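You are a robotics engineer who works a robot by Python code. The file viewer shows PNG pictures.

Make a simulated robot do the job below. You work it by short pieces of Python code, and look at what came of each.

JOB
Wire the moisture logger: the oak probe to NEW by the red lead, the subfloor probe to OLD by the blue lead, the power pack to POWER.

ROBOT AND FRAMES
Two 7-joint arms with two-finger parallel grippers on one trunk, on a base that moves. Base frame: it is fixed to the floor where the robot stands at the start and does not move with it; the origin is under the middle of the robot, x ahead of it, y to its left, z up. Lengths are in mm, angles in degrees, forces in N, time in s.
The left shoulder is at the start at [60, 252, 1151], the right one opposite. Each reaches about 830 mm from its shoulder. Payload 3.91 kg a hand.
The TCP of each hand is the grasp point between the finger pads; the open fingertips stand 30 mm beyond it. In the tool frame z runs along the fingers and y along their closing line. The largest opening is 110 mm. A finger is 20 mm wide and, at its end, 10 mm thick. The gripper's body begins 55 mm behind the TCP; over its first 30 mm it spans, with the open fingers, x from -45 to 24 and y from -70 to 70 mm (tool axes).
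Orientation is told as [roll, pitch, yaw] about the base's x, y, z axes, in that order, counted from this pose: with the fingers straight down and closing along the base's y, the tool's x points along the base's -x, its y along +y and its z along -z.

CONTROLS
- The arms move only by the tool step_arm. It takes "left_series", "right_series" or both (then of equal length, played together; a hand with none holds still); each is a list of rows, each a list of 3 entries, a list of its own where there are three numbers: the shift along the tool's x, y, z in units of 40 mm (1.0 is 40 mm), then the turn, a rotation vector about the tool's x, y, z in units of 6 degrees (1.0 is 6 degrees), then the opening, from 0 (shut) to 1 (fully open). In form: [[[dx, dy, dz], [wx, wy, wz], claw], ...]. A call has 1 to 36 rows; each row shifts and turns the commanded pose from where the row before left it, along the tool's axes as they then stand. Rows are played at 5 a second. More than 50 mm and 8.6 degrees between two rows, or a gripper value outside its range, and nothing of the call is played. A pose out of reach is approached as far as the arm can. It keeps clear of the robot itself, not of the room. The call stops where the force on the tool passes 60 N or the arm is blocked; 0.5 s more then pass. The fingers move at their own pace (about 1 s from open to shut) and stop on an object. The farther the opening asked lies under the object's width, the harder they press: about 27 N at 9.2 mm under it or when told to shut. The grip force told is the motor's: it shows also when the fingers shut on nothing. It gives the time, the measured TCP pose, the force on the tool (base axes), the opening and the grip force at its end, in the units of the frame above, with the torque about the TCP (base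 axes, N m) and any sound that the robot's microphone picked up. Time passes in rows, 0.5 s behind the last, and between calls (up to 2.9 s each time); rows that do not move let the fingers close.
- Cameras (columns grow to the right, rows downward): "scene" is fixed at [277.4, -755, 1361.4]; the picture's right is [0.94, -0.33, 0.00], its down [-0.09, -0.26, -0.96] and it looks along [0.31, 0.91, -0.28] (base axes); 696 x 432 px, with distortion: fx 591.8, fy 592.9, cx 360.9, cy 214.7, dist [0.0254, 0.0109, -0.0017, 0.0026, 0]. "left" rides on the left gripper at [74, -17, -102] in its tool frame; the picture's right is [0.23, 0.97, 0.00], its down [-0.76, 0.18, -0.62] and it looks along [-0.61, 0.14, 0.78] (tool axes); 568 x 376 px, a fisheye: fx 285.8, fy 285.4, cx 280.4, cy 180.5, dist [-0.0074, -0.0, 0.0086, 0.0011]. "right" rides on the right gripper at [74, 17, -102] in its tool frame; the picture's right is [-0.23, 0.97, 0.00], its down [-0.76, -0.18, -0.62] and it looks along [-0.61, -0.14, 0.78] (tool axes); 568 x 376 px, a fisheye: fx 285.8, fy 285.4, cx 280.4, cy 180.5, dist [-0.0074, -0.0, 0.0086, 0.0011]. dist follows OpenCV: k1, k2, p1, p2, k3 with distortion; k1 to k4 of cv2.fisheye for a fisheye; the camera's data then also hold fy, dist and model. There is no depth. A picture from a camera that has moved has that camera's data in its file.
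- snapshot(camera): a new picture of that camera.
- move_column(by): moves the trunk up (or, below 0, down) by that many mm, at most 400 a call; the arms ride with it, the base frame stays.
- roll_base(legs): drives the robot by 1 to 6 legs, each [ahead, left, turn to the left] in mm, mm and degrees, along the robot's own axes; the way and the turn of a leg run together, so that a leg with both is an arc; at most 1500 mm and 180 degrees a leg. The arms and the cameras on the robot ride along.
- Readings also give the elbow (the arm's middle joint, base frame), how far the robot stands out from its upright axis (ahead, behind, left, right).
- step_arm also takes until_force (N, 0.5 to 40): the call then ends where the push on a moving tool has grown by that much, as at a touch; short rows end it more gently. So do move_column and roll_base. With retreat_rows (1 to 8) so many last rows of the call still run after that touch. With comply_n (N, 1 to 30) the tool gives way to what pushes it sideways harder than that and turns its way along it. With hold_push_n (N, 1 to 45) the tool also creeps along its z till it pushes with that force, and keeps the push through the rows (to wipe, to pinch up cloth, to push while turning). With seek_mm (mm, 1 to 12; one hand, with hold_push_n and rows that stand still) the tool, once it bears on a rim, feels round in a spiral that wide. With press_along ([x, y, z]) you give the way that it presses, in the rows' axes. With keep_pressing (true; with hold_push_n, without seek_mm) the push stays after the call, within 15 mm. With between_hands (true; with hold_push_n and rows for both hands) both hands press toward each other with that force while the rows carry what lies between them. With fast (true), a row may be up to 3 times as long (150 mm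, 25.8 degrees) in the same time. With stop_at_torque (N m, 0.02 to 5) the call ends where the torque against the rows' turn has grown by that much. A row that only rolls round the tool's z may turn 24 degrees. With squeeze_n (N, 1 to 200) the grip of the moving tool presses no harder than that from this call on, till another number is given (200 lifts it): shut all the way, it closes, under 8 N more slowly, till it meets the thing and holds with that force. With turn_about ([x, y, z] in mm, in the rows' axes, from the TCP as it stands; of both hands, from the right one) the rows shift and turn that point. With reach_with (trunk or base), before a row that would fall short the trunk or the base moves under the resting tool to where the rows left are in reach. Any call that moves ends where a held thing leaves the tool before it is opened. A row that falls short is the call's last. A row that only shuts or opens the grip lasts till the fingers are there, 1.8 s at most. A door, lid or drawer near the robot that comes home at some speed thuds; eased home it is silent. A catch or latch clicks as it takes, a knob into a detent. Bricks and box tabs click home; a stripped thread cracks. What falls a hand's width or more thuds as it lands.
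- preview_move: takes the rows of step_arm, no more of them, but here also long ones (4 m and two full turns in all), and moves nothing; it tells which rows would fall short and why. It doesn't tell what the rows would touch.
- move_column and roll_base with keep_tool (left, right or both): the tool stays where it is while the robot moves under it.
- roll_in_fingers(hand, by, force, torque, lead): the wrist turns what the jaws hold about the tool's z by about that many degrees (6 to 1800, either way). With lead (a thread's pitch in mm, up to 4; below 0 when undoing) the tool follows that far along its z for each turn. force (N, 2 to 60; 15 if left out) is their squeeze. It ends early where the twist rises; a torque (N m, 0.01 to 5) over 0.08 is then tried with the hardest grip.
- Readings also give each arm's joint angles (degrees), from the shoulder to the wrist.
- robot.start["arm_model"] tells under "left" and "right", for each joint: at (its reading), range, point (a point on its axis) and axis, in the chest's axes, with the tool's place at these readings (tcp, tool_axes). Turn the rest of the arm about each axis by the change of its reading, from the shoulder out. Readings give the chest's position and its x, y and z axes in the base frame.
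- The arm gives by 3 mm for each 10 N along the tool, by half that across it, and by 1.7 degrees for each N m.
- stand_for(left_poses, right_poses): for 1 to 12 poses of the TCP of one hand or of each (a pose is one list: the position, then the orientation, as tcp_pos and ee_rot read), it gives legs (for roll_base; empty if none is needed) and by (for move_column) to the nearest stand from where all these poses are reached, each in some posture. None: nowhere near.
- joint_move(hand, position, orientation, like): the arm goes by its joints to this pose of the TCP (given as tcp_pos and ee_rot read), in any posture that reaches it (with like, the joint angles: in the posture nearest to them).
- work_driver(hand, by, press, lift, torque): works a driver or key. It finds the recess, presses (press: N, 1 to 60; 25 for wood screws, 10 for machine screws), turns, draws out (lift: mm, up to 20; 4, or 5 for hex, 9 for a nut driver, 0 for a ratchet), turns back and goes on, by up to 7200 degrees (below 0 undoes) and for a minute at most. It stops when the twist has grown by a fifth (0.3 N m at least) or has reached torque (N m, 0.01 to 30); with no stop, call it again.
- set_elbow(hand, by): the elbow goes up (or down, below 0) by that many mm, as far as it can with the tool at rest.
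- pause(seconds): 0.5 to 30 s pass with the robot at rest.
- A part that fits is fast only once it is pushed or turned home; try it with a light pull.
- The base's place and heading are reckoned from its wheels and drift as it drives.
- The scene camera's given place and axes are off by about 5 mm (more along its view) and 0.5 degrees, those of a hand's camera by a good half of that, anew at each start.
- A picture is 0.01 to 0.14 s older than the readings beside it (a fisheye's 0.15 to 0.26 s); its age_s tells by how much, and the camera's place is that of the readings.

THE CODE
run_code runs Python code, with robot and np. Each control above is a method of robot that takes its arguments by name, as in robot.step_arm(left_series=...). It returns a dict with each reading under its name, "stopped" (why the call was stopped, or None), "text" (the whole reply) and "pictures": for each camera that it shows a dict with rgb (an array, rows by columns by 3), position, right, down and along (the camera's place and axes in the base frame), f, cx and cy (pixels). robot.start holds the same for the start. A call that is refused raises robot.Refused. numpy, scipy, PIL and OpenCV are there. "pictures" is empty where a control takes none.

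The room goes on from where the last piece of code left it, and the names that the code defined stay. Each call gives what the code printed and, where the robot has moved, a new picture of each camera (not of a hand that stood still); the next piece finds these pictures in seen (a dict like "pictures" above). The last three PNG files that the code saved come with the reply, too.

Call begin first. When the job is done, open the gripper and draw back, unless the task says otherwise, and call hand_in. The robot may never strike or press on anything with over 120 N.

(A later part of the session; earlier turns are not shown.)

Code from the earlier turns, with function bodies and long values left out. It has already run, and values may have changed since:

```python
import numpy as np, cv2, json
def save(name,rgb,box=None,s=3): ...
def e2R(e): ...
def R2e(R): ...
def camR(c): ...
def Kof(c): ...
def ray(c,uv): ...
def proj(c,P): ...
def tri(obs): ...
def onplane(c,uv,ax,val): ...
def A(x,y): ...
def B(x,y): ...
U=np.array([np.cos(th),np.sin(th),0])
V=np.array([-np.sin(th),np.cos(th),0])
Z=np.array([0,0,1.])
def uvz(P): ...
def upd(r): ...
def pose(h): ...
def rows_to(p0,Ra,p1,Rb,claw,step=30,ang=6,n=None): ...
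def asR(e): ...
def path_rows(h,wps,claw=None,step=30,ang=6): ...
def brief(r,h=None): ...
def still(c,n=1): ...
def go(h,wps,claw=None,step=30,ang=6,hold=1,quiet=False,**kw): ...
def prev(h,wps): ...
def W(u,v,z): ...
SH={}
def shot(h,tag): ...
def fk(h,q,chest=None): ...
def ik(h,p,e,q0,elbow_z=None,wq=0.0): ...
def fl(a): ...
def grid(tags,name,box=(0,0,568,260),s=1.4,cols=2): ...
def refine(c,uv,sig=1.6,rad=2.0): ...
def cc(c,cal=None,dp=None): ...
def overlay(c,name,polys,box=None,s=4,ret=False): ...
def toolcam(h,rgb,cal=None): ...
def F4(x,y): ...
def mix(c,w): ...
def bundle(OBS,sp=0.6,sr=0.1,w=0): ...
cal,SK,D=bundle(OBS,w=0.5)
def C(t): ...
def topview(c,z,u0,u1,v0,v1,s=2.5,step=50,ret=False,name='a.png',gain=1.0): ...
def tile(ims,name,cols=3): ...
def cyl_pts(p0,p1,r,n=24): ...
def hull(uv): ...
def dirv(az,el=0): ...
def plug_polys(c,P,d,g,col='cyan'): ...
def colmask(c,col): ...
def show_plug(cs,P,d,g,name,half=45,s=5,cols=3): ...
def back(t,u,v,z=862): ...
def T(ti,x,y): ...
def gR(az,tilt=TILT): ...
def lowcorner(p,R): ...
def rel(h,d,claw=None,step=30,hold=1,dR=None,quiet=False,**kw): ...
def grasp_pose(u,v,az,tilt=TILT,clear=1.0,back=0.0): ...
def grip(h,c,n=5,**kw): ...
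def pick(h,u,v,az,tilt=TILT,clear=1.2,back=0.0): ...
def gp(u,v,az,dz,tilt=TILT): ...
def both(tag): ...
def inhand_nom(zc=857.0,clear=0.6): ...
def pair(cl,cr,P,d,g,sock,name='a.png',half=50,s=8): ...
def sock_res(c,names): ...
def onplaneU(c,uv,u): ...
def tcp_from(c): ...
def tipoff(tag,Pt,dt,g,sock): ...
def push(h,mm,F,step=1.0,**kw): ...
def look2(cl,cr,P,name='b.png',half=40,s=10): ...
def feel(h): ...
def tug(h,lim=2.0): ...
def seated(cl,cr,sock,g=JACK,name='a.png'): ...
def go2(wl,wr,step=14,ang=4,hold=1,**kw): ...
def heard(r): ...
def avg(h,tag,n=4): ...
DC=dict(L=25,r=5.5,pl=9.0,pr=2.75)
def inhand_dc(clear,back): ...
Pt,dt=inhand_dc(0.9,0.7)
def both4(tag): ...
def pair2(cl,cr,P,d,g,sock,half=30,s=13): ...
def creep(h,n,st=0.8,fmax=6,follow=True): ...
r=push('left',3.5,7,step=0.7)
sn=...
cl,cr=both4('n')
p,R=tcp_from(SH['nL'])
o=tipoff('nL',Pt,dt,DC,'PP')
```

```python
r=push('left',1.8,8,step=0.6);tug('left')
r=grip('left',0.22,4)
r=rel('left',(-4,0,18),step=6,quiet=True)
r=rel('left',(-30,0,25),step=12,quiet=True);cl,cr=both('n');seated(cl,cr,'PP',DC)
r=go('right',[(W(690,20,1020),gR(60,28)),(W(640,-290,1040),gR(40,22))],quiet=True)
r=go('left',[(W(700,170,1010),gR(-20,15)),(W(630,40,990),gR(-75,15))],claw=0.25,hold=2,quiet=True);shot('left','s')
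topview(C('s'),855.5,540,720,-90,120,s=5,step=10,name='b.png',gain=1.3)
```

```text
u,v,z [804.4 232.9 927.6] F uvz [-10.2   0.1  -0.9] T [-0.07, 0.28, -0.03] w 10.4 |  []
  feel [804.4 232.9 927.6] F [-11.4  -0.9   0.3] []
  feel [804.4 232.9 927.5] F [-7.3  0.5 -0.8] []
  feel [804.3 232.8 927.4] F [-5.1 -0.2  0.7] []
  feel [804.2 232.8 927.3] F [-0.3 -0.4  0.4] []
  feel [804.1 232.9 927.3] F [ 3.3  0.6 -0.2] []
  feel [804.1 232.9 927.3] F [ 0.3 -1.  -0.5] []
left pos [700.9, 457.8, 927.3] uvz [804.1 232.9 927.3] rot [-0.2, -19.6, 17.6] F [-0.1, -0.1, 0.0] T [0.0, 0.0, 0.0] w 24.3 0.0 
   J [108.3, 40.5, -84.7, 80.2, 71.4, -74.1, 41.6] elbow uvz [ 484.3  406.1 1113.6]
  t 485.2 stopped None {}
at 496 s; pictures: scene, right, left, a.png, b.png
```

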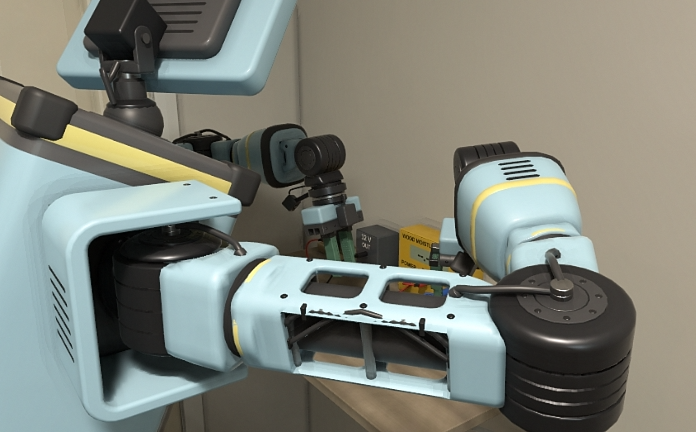

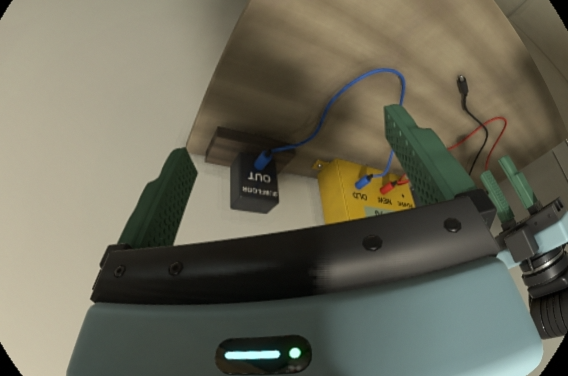

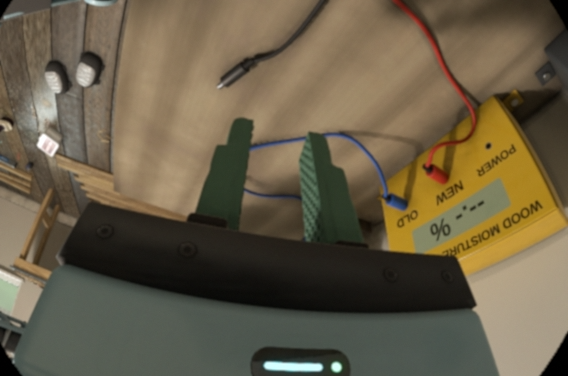

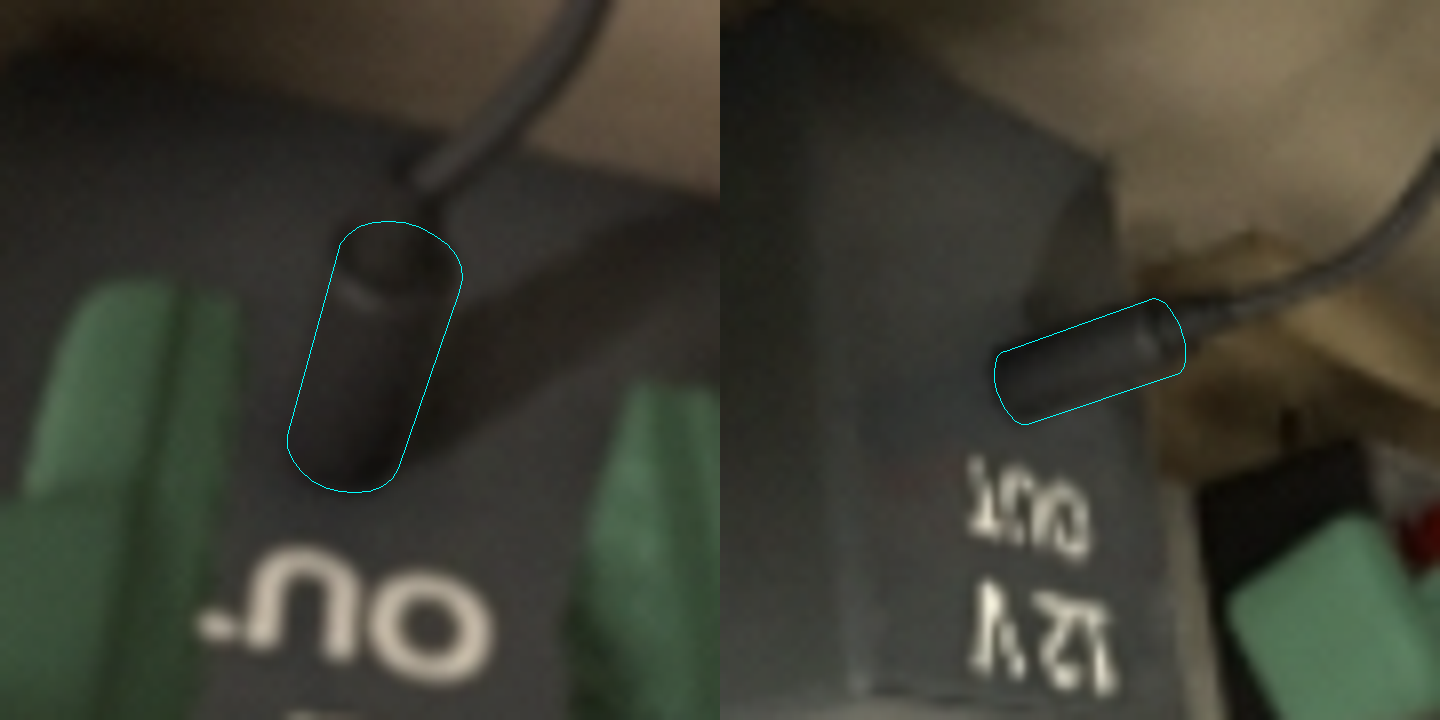

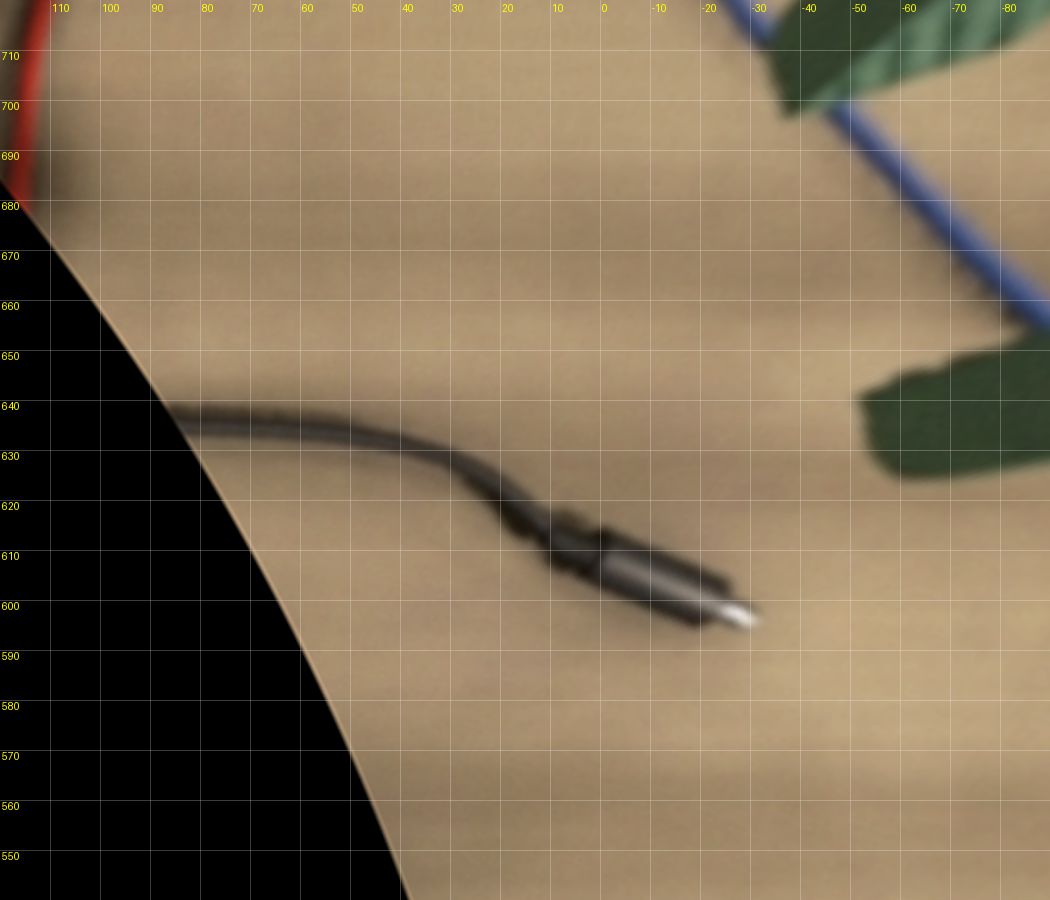

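```python
r=go('left',[gp(604.3,-11,-112,35)],hold=2);avg('left','g')
topview(C('g'),855.5,560,660,-70,50,s=7,step=10,gain=1.4,name='a.png')
show_plug([C('g'),C('s')],W(604.3,-11,855.5),dirv(-112),DC,'b.png',half=40,s=9,cols=2)
```

```text
left pos [581.2, 176.0, 917.3] uvz [607.3  -1.6 917.3] rot [-0.1, -20.3, -94.9] F [0.5, 0.6, 0.1] T [-0.02, 0.0, -0.04] w 27.3 0.1 
   J [104.1, 28.8, -83.8, 102.9, 93.0, -77.2, -40.0] elbow uvz [ 513.5  343.9 1088.2]
  t 497.5 stopped None {}
at 498 s; pictures: scene, left, a.png, b.png
```

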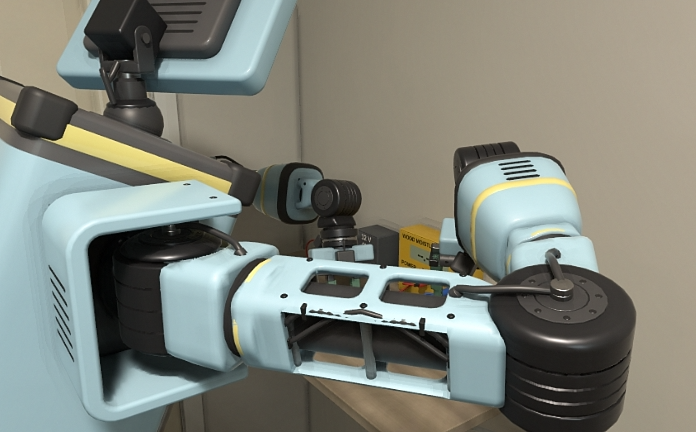

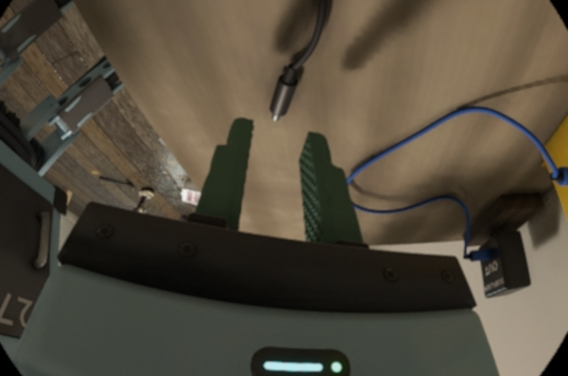

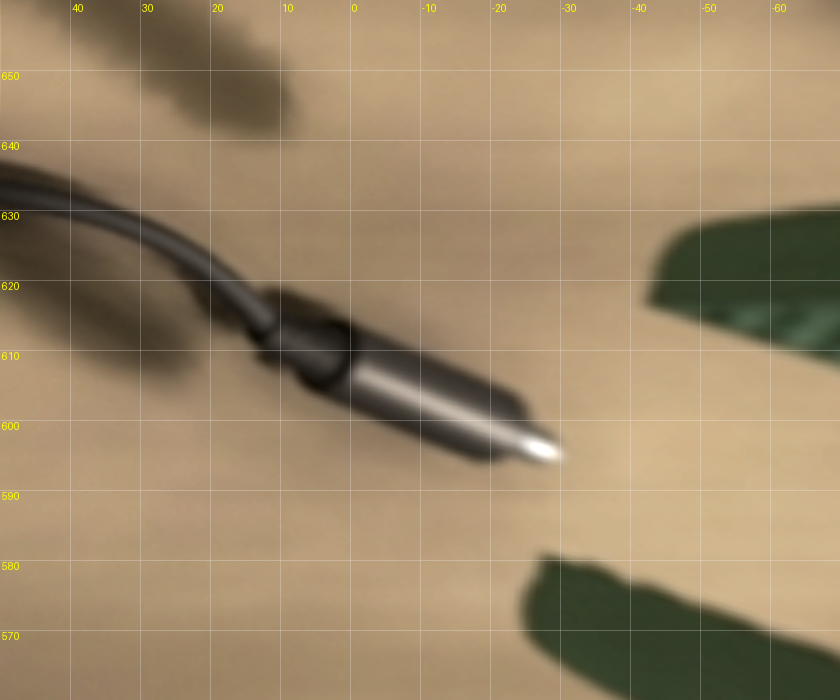

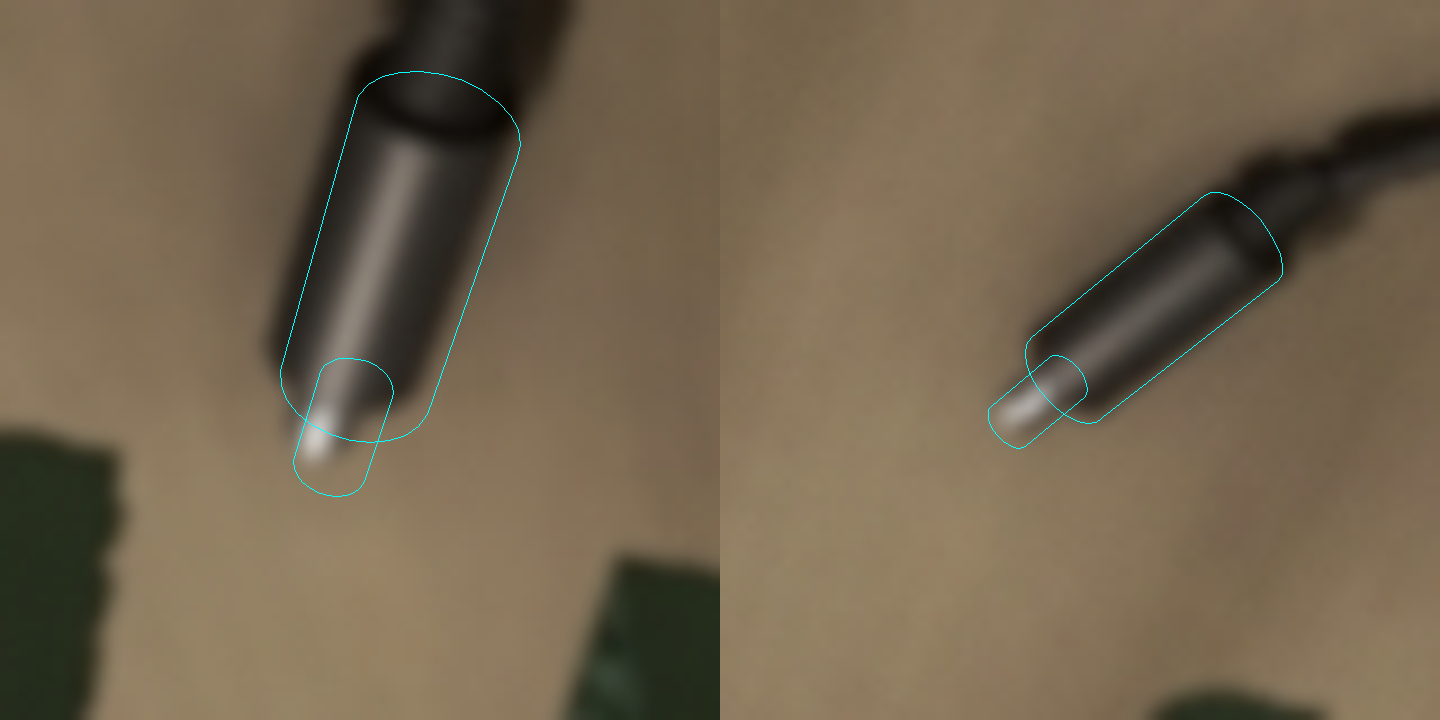

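```python
r=go('left',[gp(604.1,-9,-112.5,22)],quiet=True)
r=pick('left',604.1,-9.0,-112.5,clear=0.8);avg('left','k2')
if r['left_width']>8:
    r=go('left',[gp(608,-5,-110,25),gp(630,10,-90,70),gp(690,40,-50,100),gp(750,75,-15,70),gp(778,83,0,45)],step=14,ang=4,hold=2)
    r=go('right',[(W(690,-170,1000),gR(60,28)),(W(732,-80,965),gR(65,33))],step=20,hold=2,quiet=True)
    cl,cr=both4('n');sock_res(cr,['POWER']);o=tipoff('nL',Pt,dt,DC,'POWER')
    p,R=tcp_from(SH['nL']);pair2(cl,cr,p+R@Pt,R@dt,DC,'POWER',half=45,s=8)
```

```text
left pos [580.9, 180.1, 882.0] uvz [608.2   2.4 882. ] rot [0.0, -19.7, -95.7] F [-0.2, 0.5, 0.8] T [-0.01, -0.01, -0.02] w 27.3 0.1 
   J [100.8, 28.7, -85.5, 101.6, 89.5, -75.0, -42.0] elbow uvz [ 513.5  343.5 1072.3]
  t 500.1 stopped None {}
low corner 850.384931071408
left pos [581.3, 178.8, 882.6] uvz [608.2   1.  882.6] rot [0.0, -19.7, -95.7] F [-0.8, -0.2, 0.2] T [0.02, -0.02, 0.0] w 10.7 27.2 
   J [100.8, 28.5, -85.5, 101.4, 89.5, -75.0, -42.1] elbow uvz [ 507.6  344.4 1068.8]
  t 501.7 stopped None {}
left pos [708.9, 304.7, 927.9] uvz [767.   84.1 927.9] rot [-0.2, -20.0, 16.9] F [0.3, -0.6, 0.3] T [0.0, -0.01, 0.0] w 10.7 27.0 
   J [108.0, 26.9, -85.7, 87.1, 65.7, -80.2, 61.1] elbow uvz [ 523.   338.2 1108.8]
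  t 508.2 stopped None {}
  POWER px res [ 1.3  -0.65] on panel [-0.    3.08 -1.5 ]
tip-socket [-30.21   0.95   2.51] dir deg [-0.24  0.02]
origin [226 115]
origin [274 124]
at 512 s; pictures: scene, right, left, a.png
```

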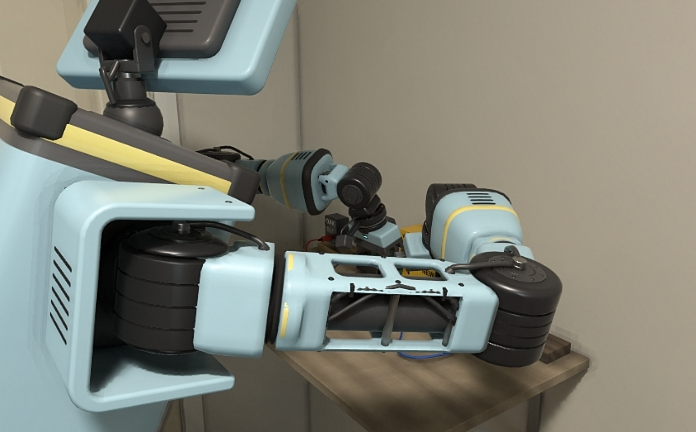

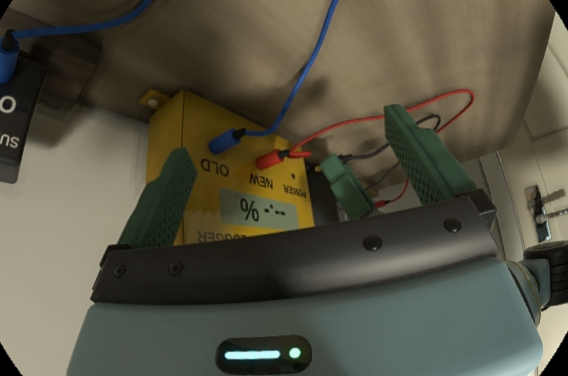

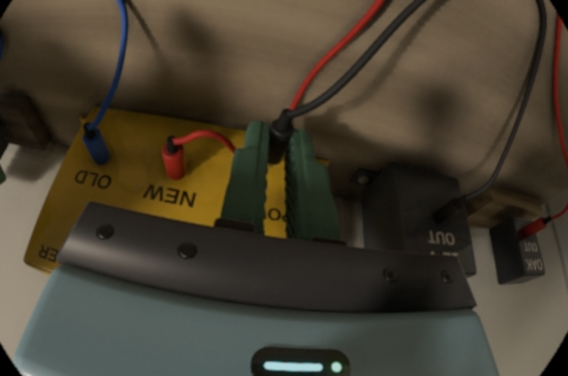

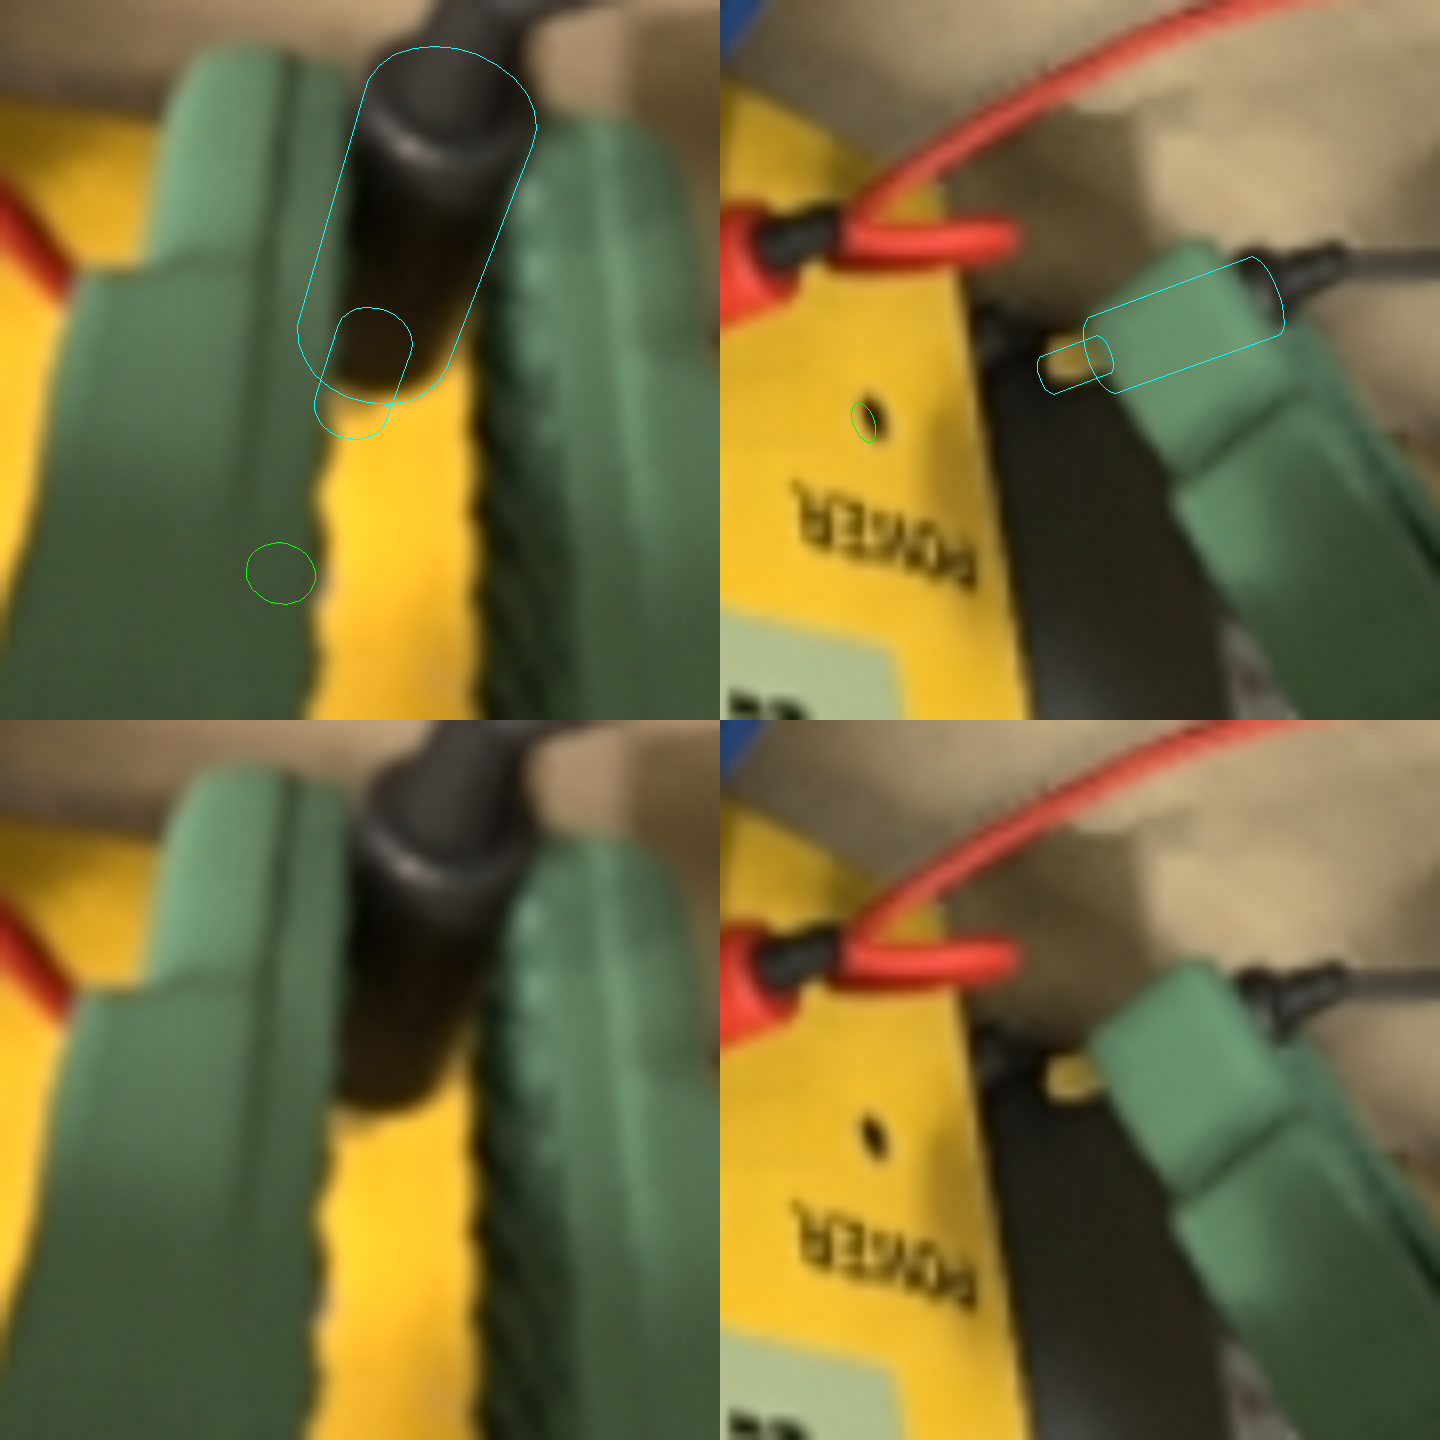

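```python
r=go('left',[(pose('left')[0]+W(-7-o[0],0.2-o[1],0.3-o[2]),gR(0))],step=5,hold=2,until_force=4)
cl,cr=both4('n');sock_res(cr,['POWER']);o=tipoff('nL',Pt,dt,DC,'POWER')
p,R=tcp_from(SH['nL']);pair2(cl,cr,p+R@Pt,R@dt,DC,'POWER')
```

```text
left pos [731.4, 309.9, 925.4] uvz [790.   82.5 925.4] rot [0.1, -20.2, 17.1] F [0.2, 0.0, -0.2] T [0.0, -0.01, -0.02] w 10.8 27.3 
   J [108.0, 24.0, -85.4, 80.5, 65.6, -79.2, 57.8] elbow uvz [ 527.1  319.1 1104.7]
  t 513.9 stopped None {}
  POWER px res [ 1.2 -0.7] on panel [-0.    2.88 -1.52]
tip-socket [-7.08  0.23 -0.25] dir deg [0.23 0.24]
origin [241 130]
origin [271 143]
at 515 s; pictures: scene, left, a.png
```

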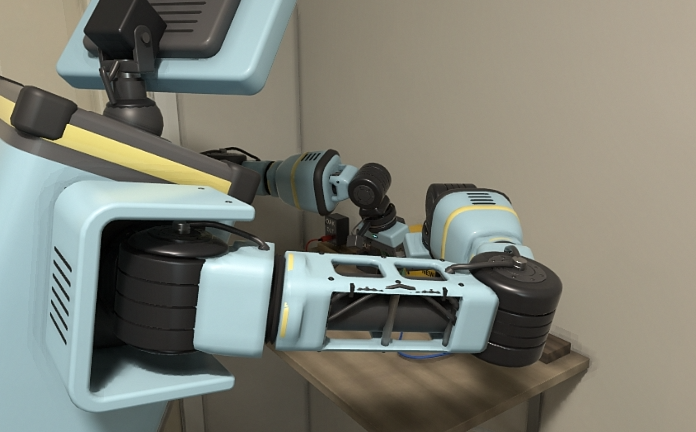

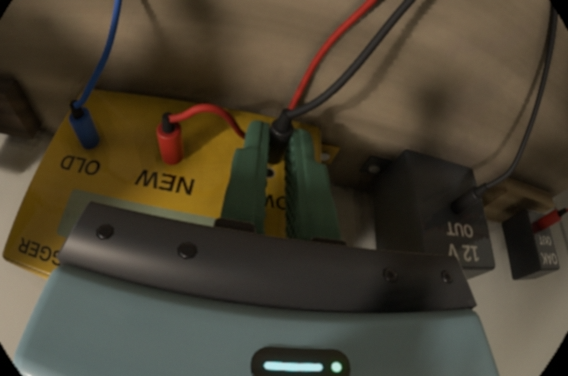

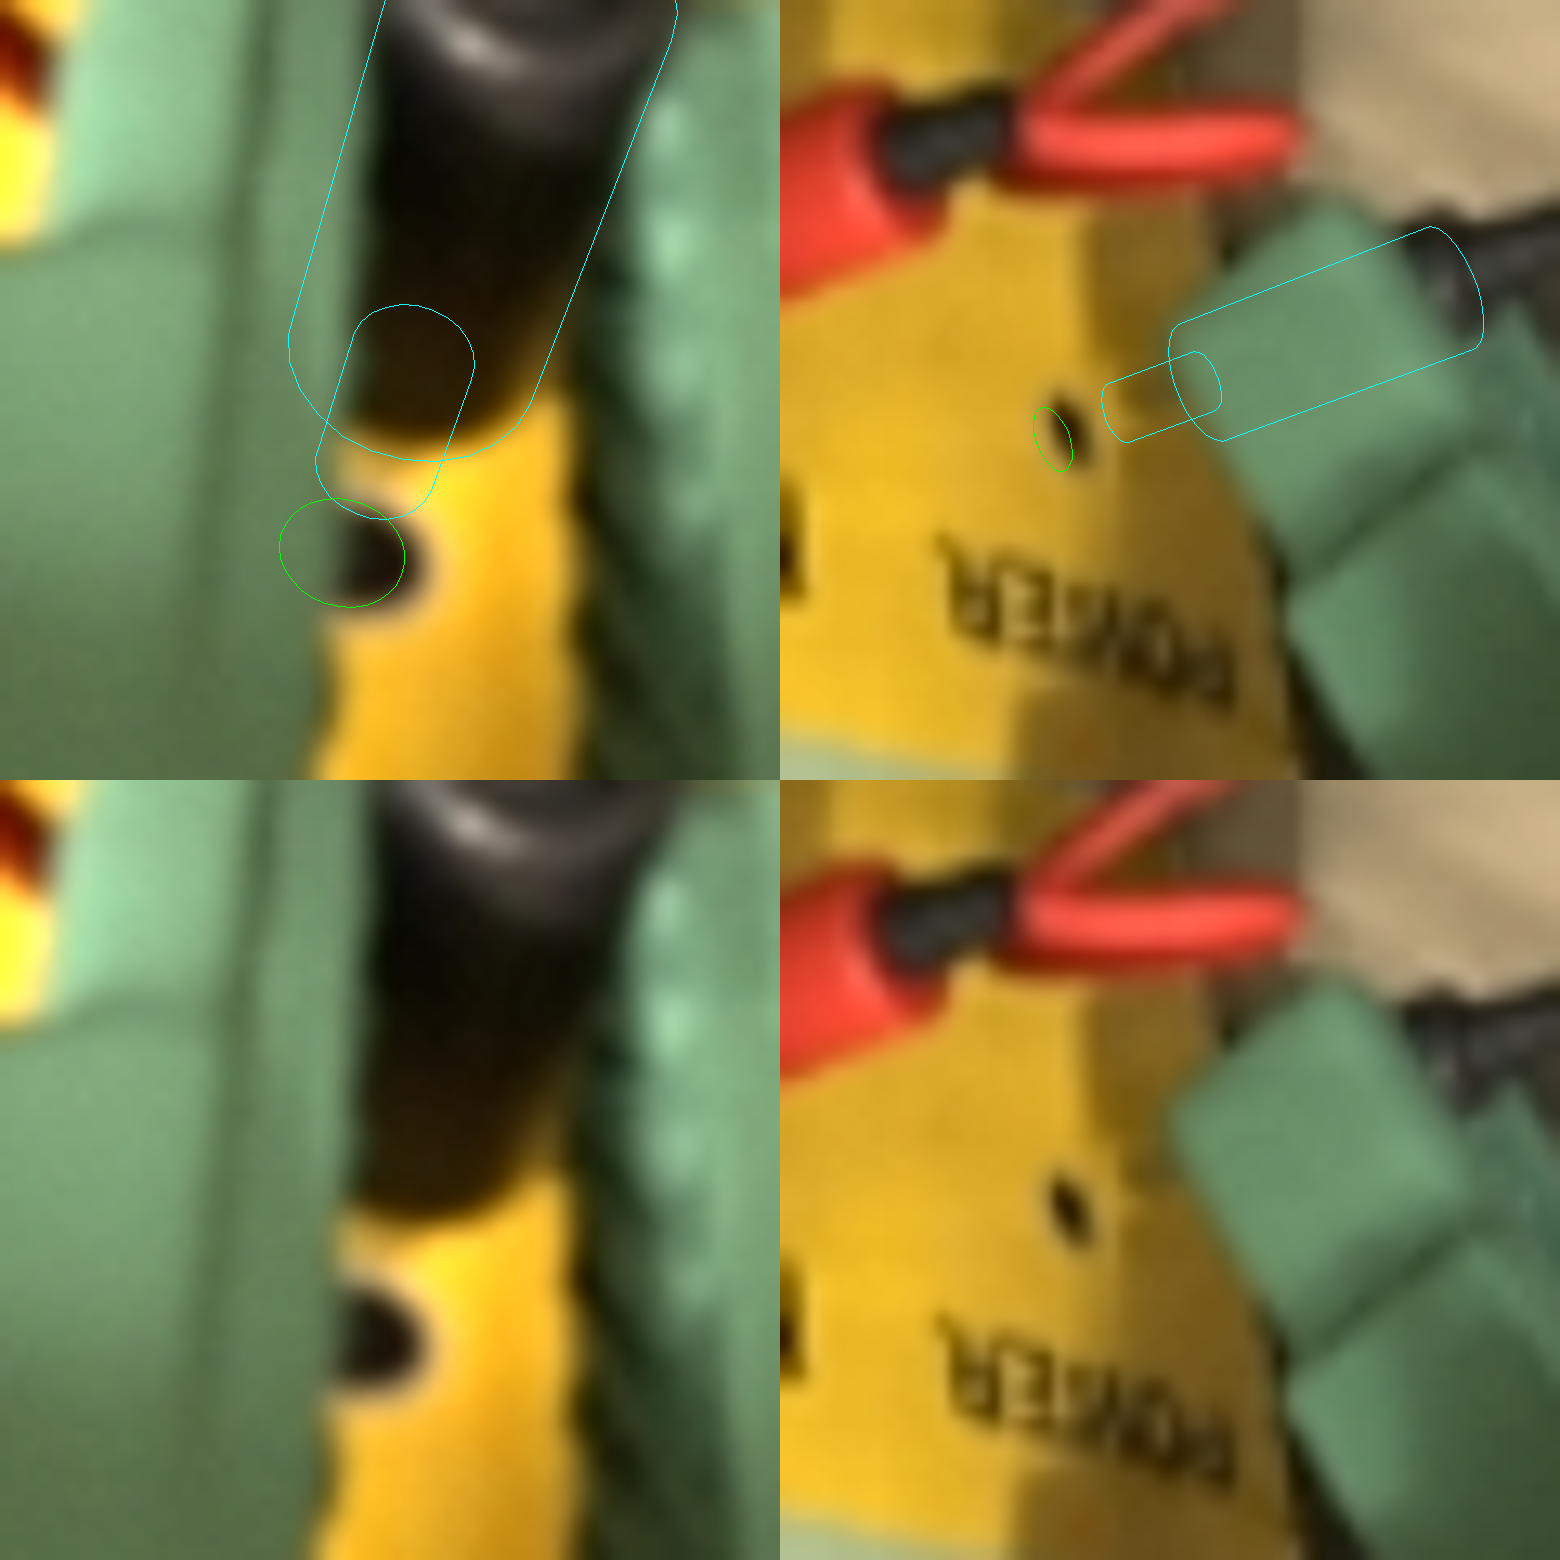

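```python
r=rel('left',(0,1.3,0.7),step=2,quiet=True)
r=push('left',5.5,4);f=feel('left')
sn,f=creep('left',8)
cl,cr=both4('n');p,R=tcp_from(SH['nL']);o=tipoff('nL',Pt,dt,DC,'POWER');pair2(cl,cr,p+R@Pt,R@dt,DC,'POWER')
```

```text
u,v,z [795.4  84.1 927.8] F uvz [1.2 1.2 1. ] T [0.03, -0.02, 0.0] w 10.8 |  []
  feel [795.4  84.1 927.7] F [ 0.1 -0.7 -0.6] []
  feel [797.4  84.1 927.3] F [ 0.6 -0.6 -0.5] []
  feel [797.5  84.2 927.3] F [-0.4 -0.1 -0.3] []
  feel [798.3  83.5 926.2] F [-0.8 -1.9 -1.4] []
  feel [798.3  83.4 927.4] F [-1.9 -2.4 -0.2] []
  feel [798.5  83.3 927.4] F [-3.3 -0.8 -0.2] []
  feel [799.4  83.4 927.1] F [-4.  -2.6 -0.1] []
  feel [799.8  82.7 927.6] F [-5.9 -1.1 -0.1] []
  feel [800.2  82.6 927.6] F [-5.8 -0.4  0.4] []
tip-socket [3.21 0.26 0.99] dir deg [ 0.07 -0.1 ]
origin [241 130]
origin [263 146]
at 531 s; pictures: scene, left, a.png
```

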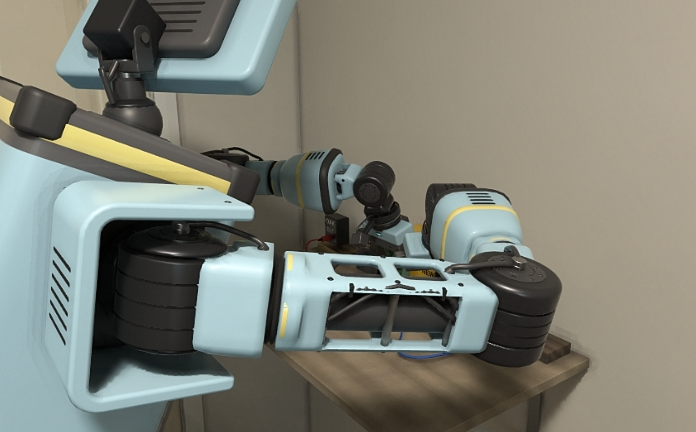

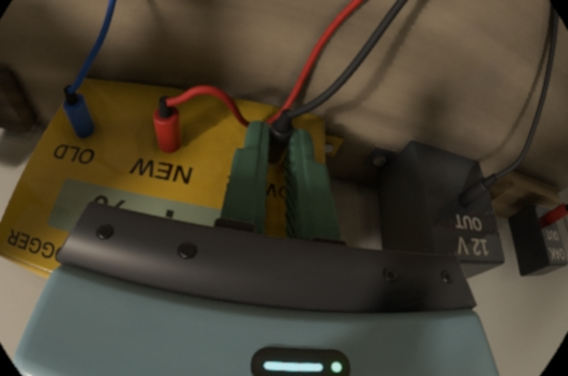

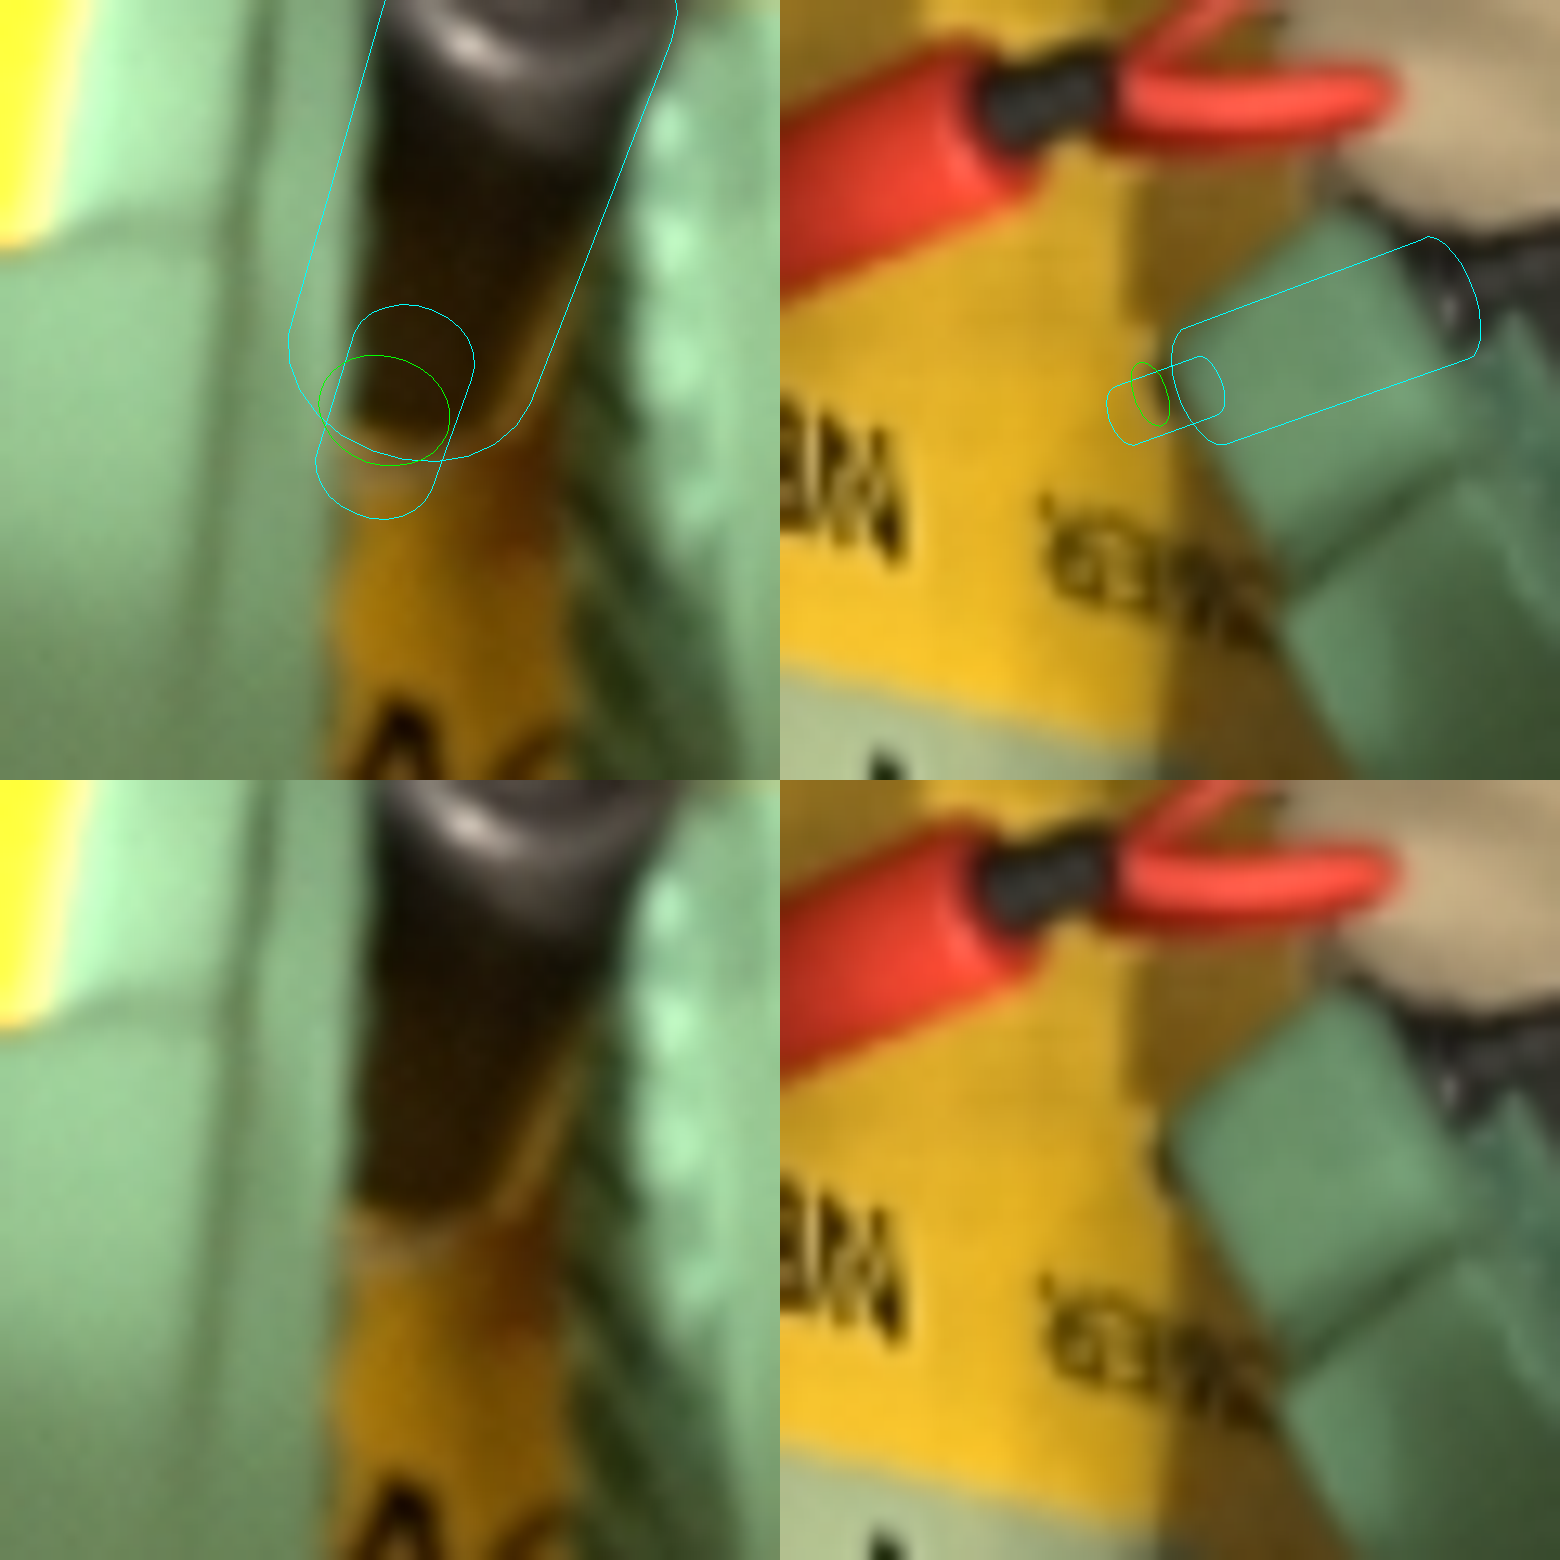

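```python
r=push('left',3.5,7,step=0.7);f=feel('left');sn=bool(heard(r))
if not sn: sn,f=creep('left',8,st=0.9,fmax=16)
print(sn)
cl,cr=both4('n');look2(cl,cr,SK['POWER']-8*U)
```

```text
u,v,z [802.8  83.4 927. ] F uvz [-9.1 -1.4  0.5] T [-0.11, 0.24, -0.03] w 10.8 |  []
  feel [802.8  83.4 927. ] F [-9.7 -0.3  0.5] []
  feel [802.4  83.5 926.6] F [-12.   -0.1  -0.5] []
  feel [805.1  83.6 927.4] F [-8.8 -1.6 -1.6] []
  feel [805.2  83.1 924.9] F [-9.4 -0.5 -0.1] ['heard: snap']
  feel [806.5  83.  927.4] F [-8.2 -1.4  0.4] []
  feel [807.8  83.  926.1] F [-8.7 -0.8  0.3] []
  feel [807.8  82.9 926.2] F [-13.1  -0.7  -0.3] []
  feel [807.8  82.9 926.2] F [-12.2  -0.8   0.2] []
  feel [807.9  82.9 926.2] F [-16.4   0.4   1.3] []
False
at 546 s; pictures: scene, left, b.png
```

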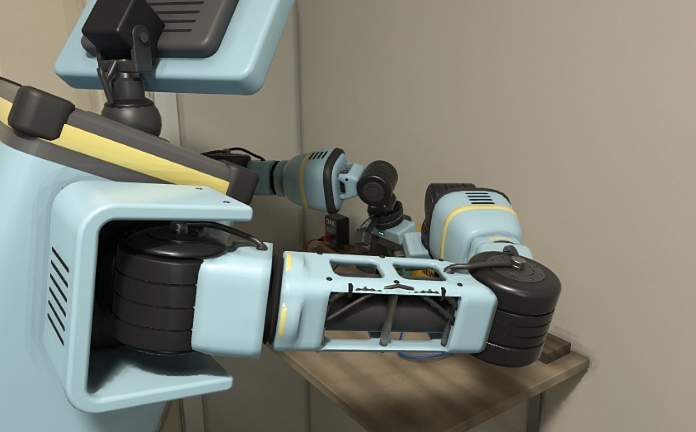

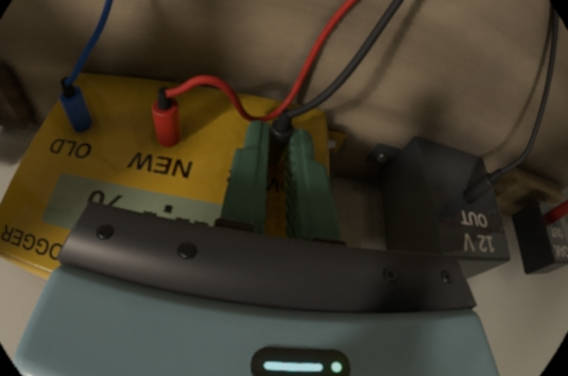

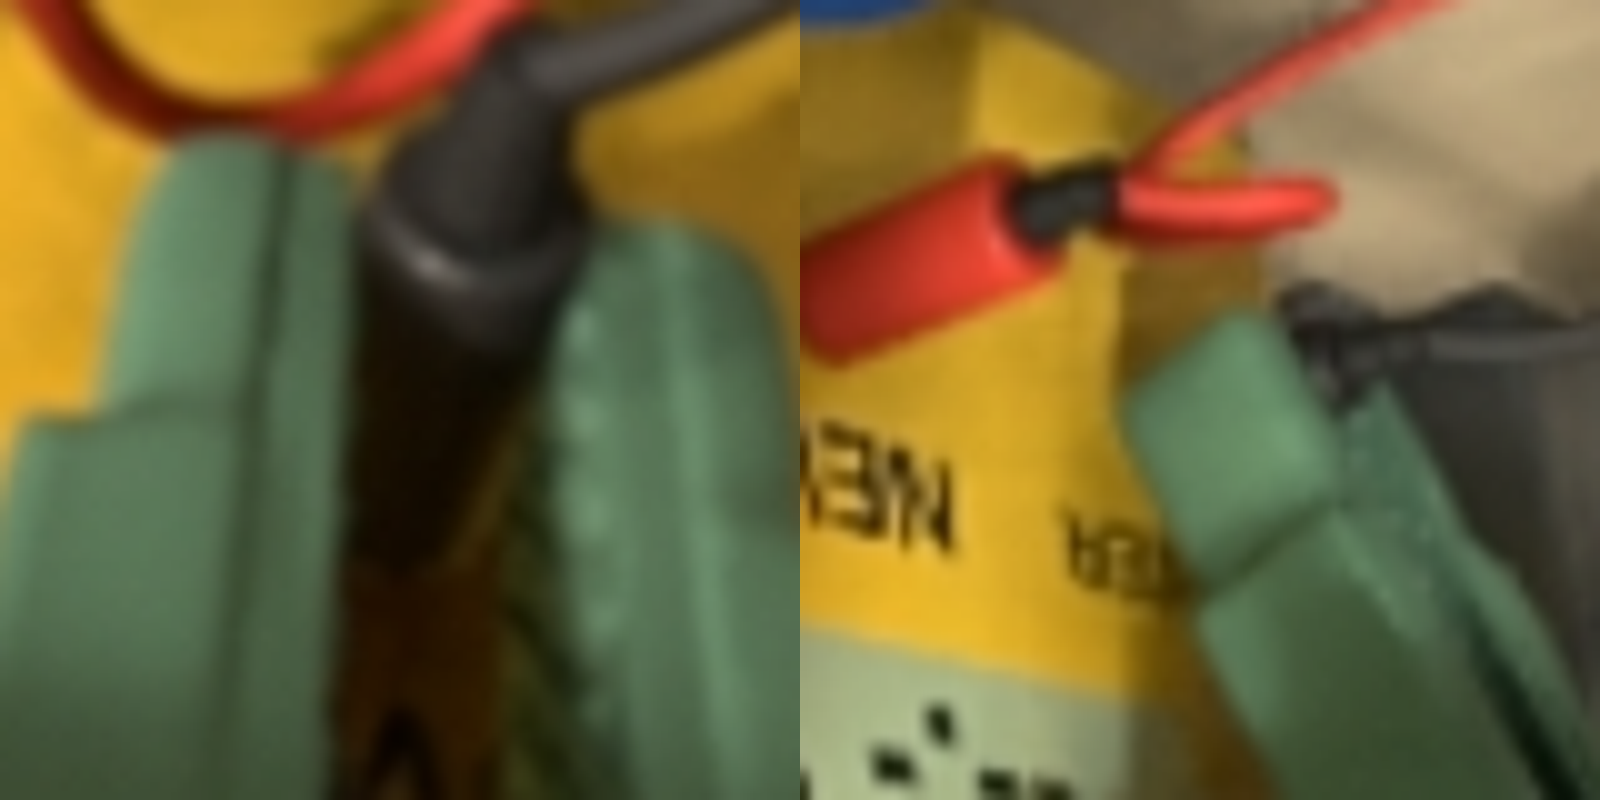

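```python
tug('left')
r=grip('left',0.22,4)
r=rel('left',(-4,0,18),step=6,quiet=True)
r=rel('left',(-30,0,25),step=12,quiet=True);cl,cr=both4('n');seated(cl,cr,'POWER',DC)
```

```text
feel [807.9  82.9 926.2] F [-16.4   0.5   1.9] []
  feel [807.8  82.8 926.1] F [-13.7   0.1   2. ] []
  feel [807.7  82.9 926. ] F [-9.8 -0.5  1.2] []
  feel [807.8  83.  926. ] F [-8.  -1.  -0.5] []
  feel [807.6  82.9 925.9] F [-4.1 -0.8 -0.1] []
  feel [807.6  83.  925.9] F [-1.3 -1.8 -1. ] []
  feel [807.5  82.9 925.8] F [ 0.2 -0.3 -0.6] []
  feel [807.4  83.  925.8] F [ 3.  -1.6  0.7] []
  feel [807.5  82.9 925.8] F [ 0.2 -0.7 -0.8] []
left pos [748.0, 315.4, 925.8] uvz [807.5  82.9 925.8] rot [0.1, -20.3, 17.1] F [-0.7, -0.2, -0.5] T [-0.02, -0.01, 0.01] w 24.7 0.1 
   J [107.9, 22.2, -84.6, 75.4, 65.8, -78.5, 54.5] elbow uvz [ 533.2  311.3 1106.3]
  t 559.3 stopped None {}
at 563 s; pictures: scene, left, a.png
```

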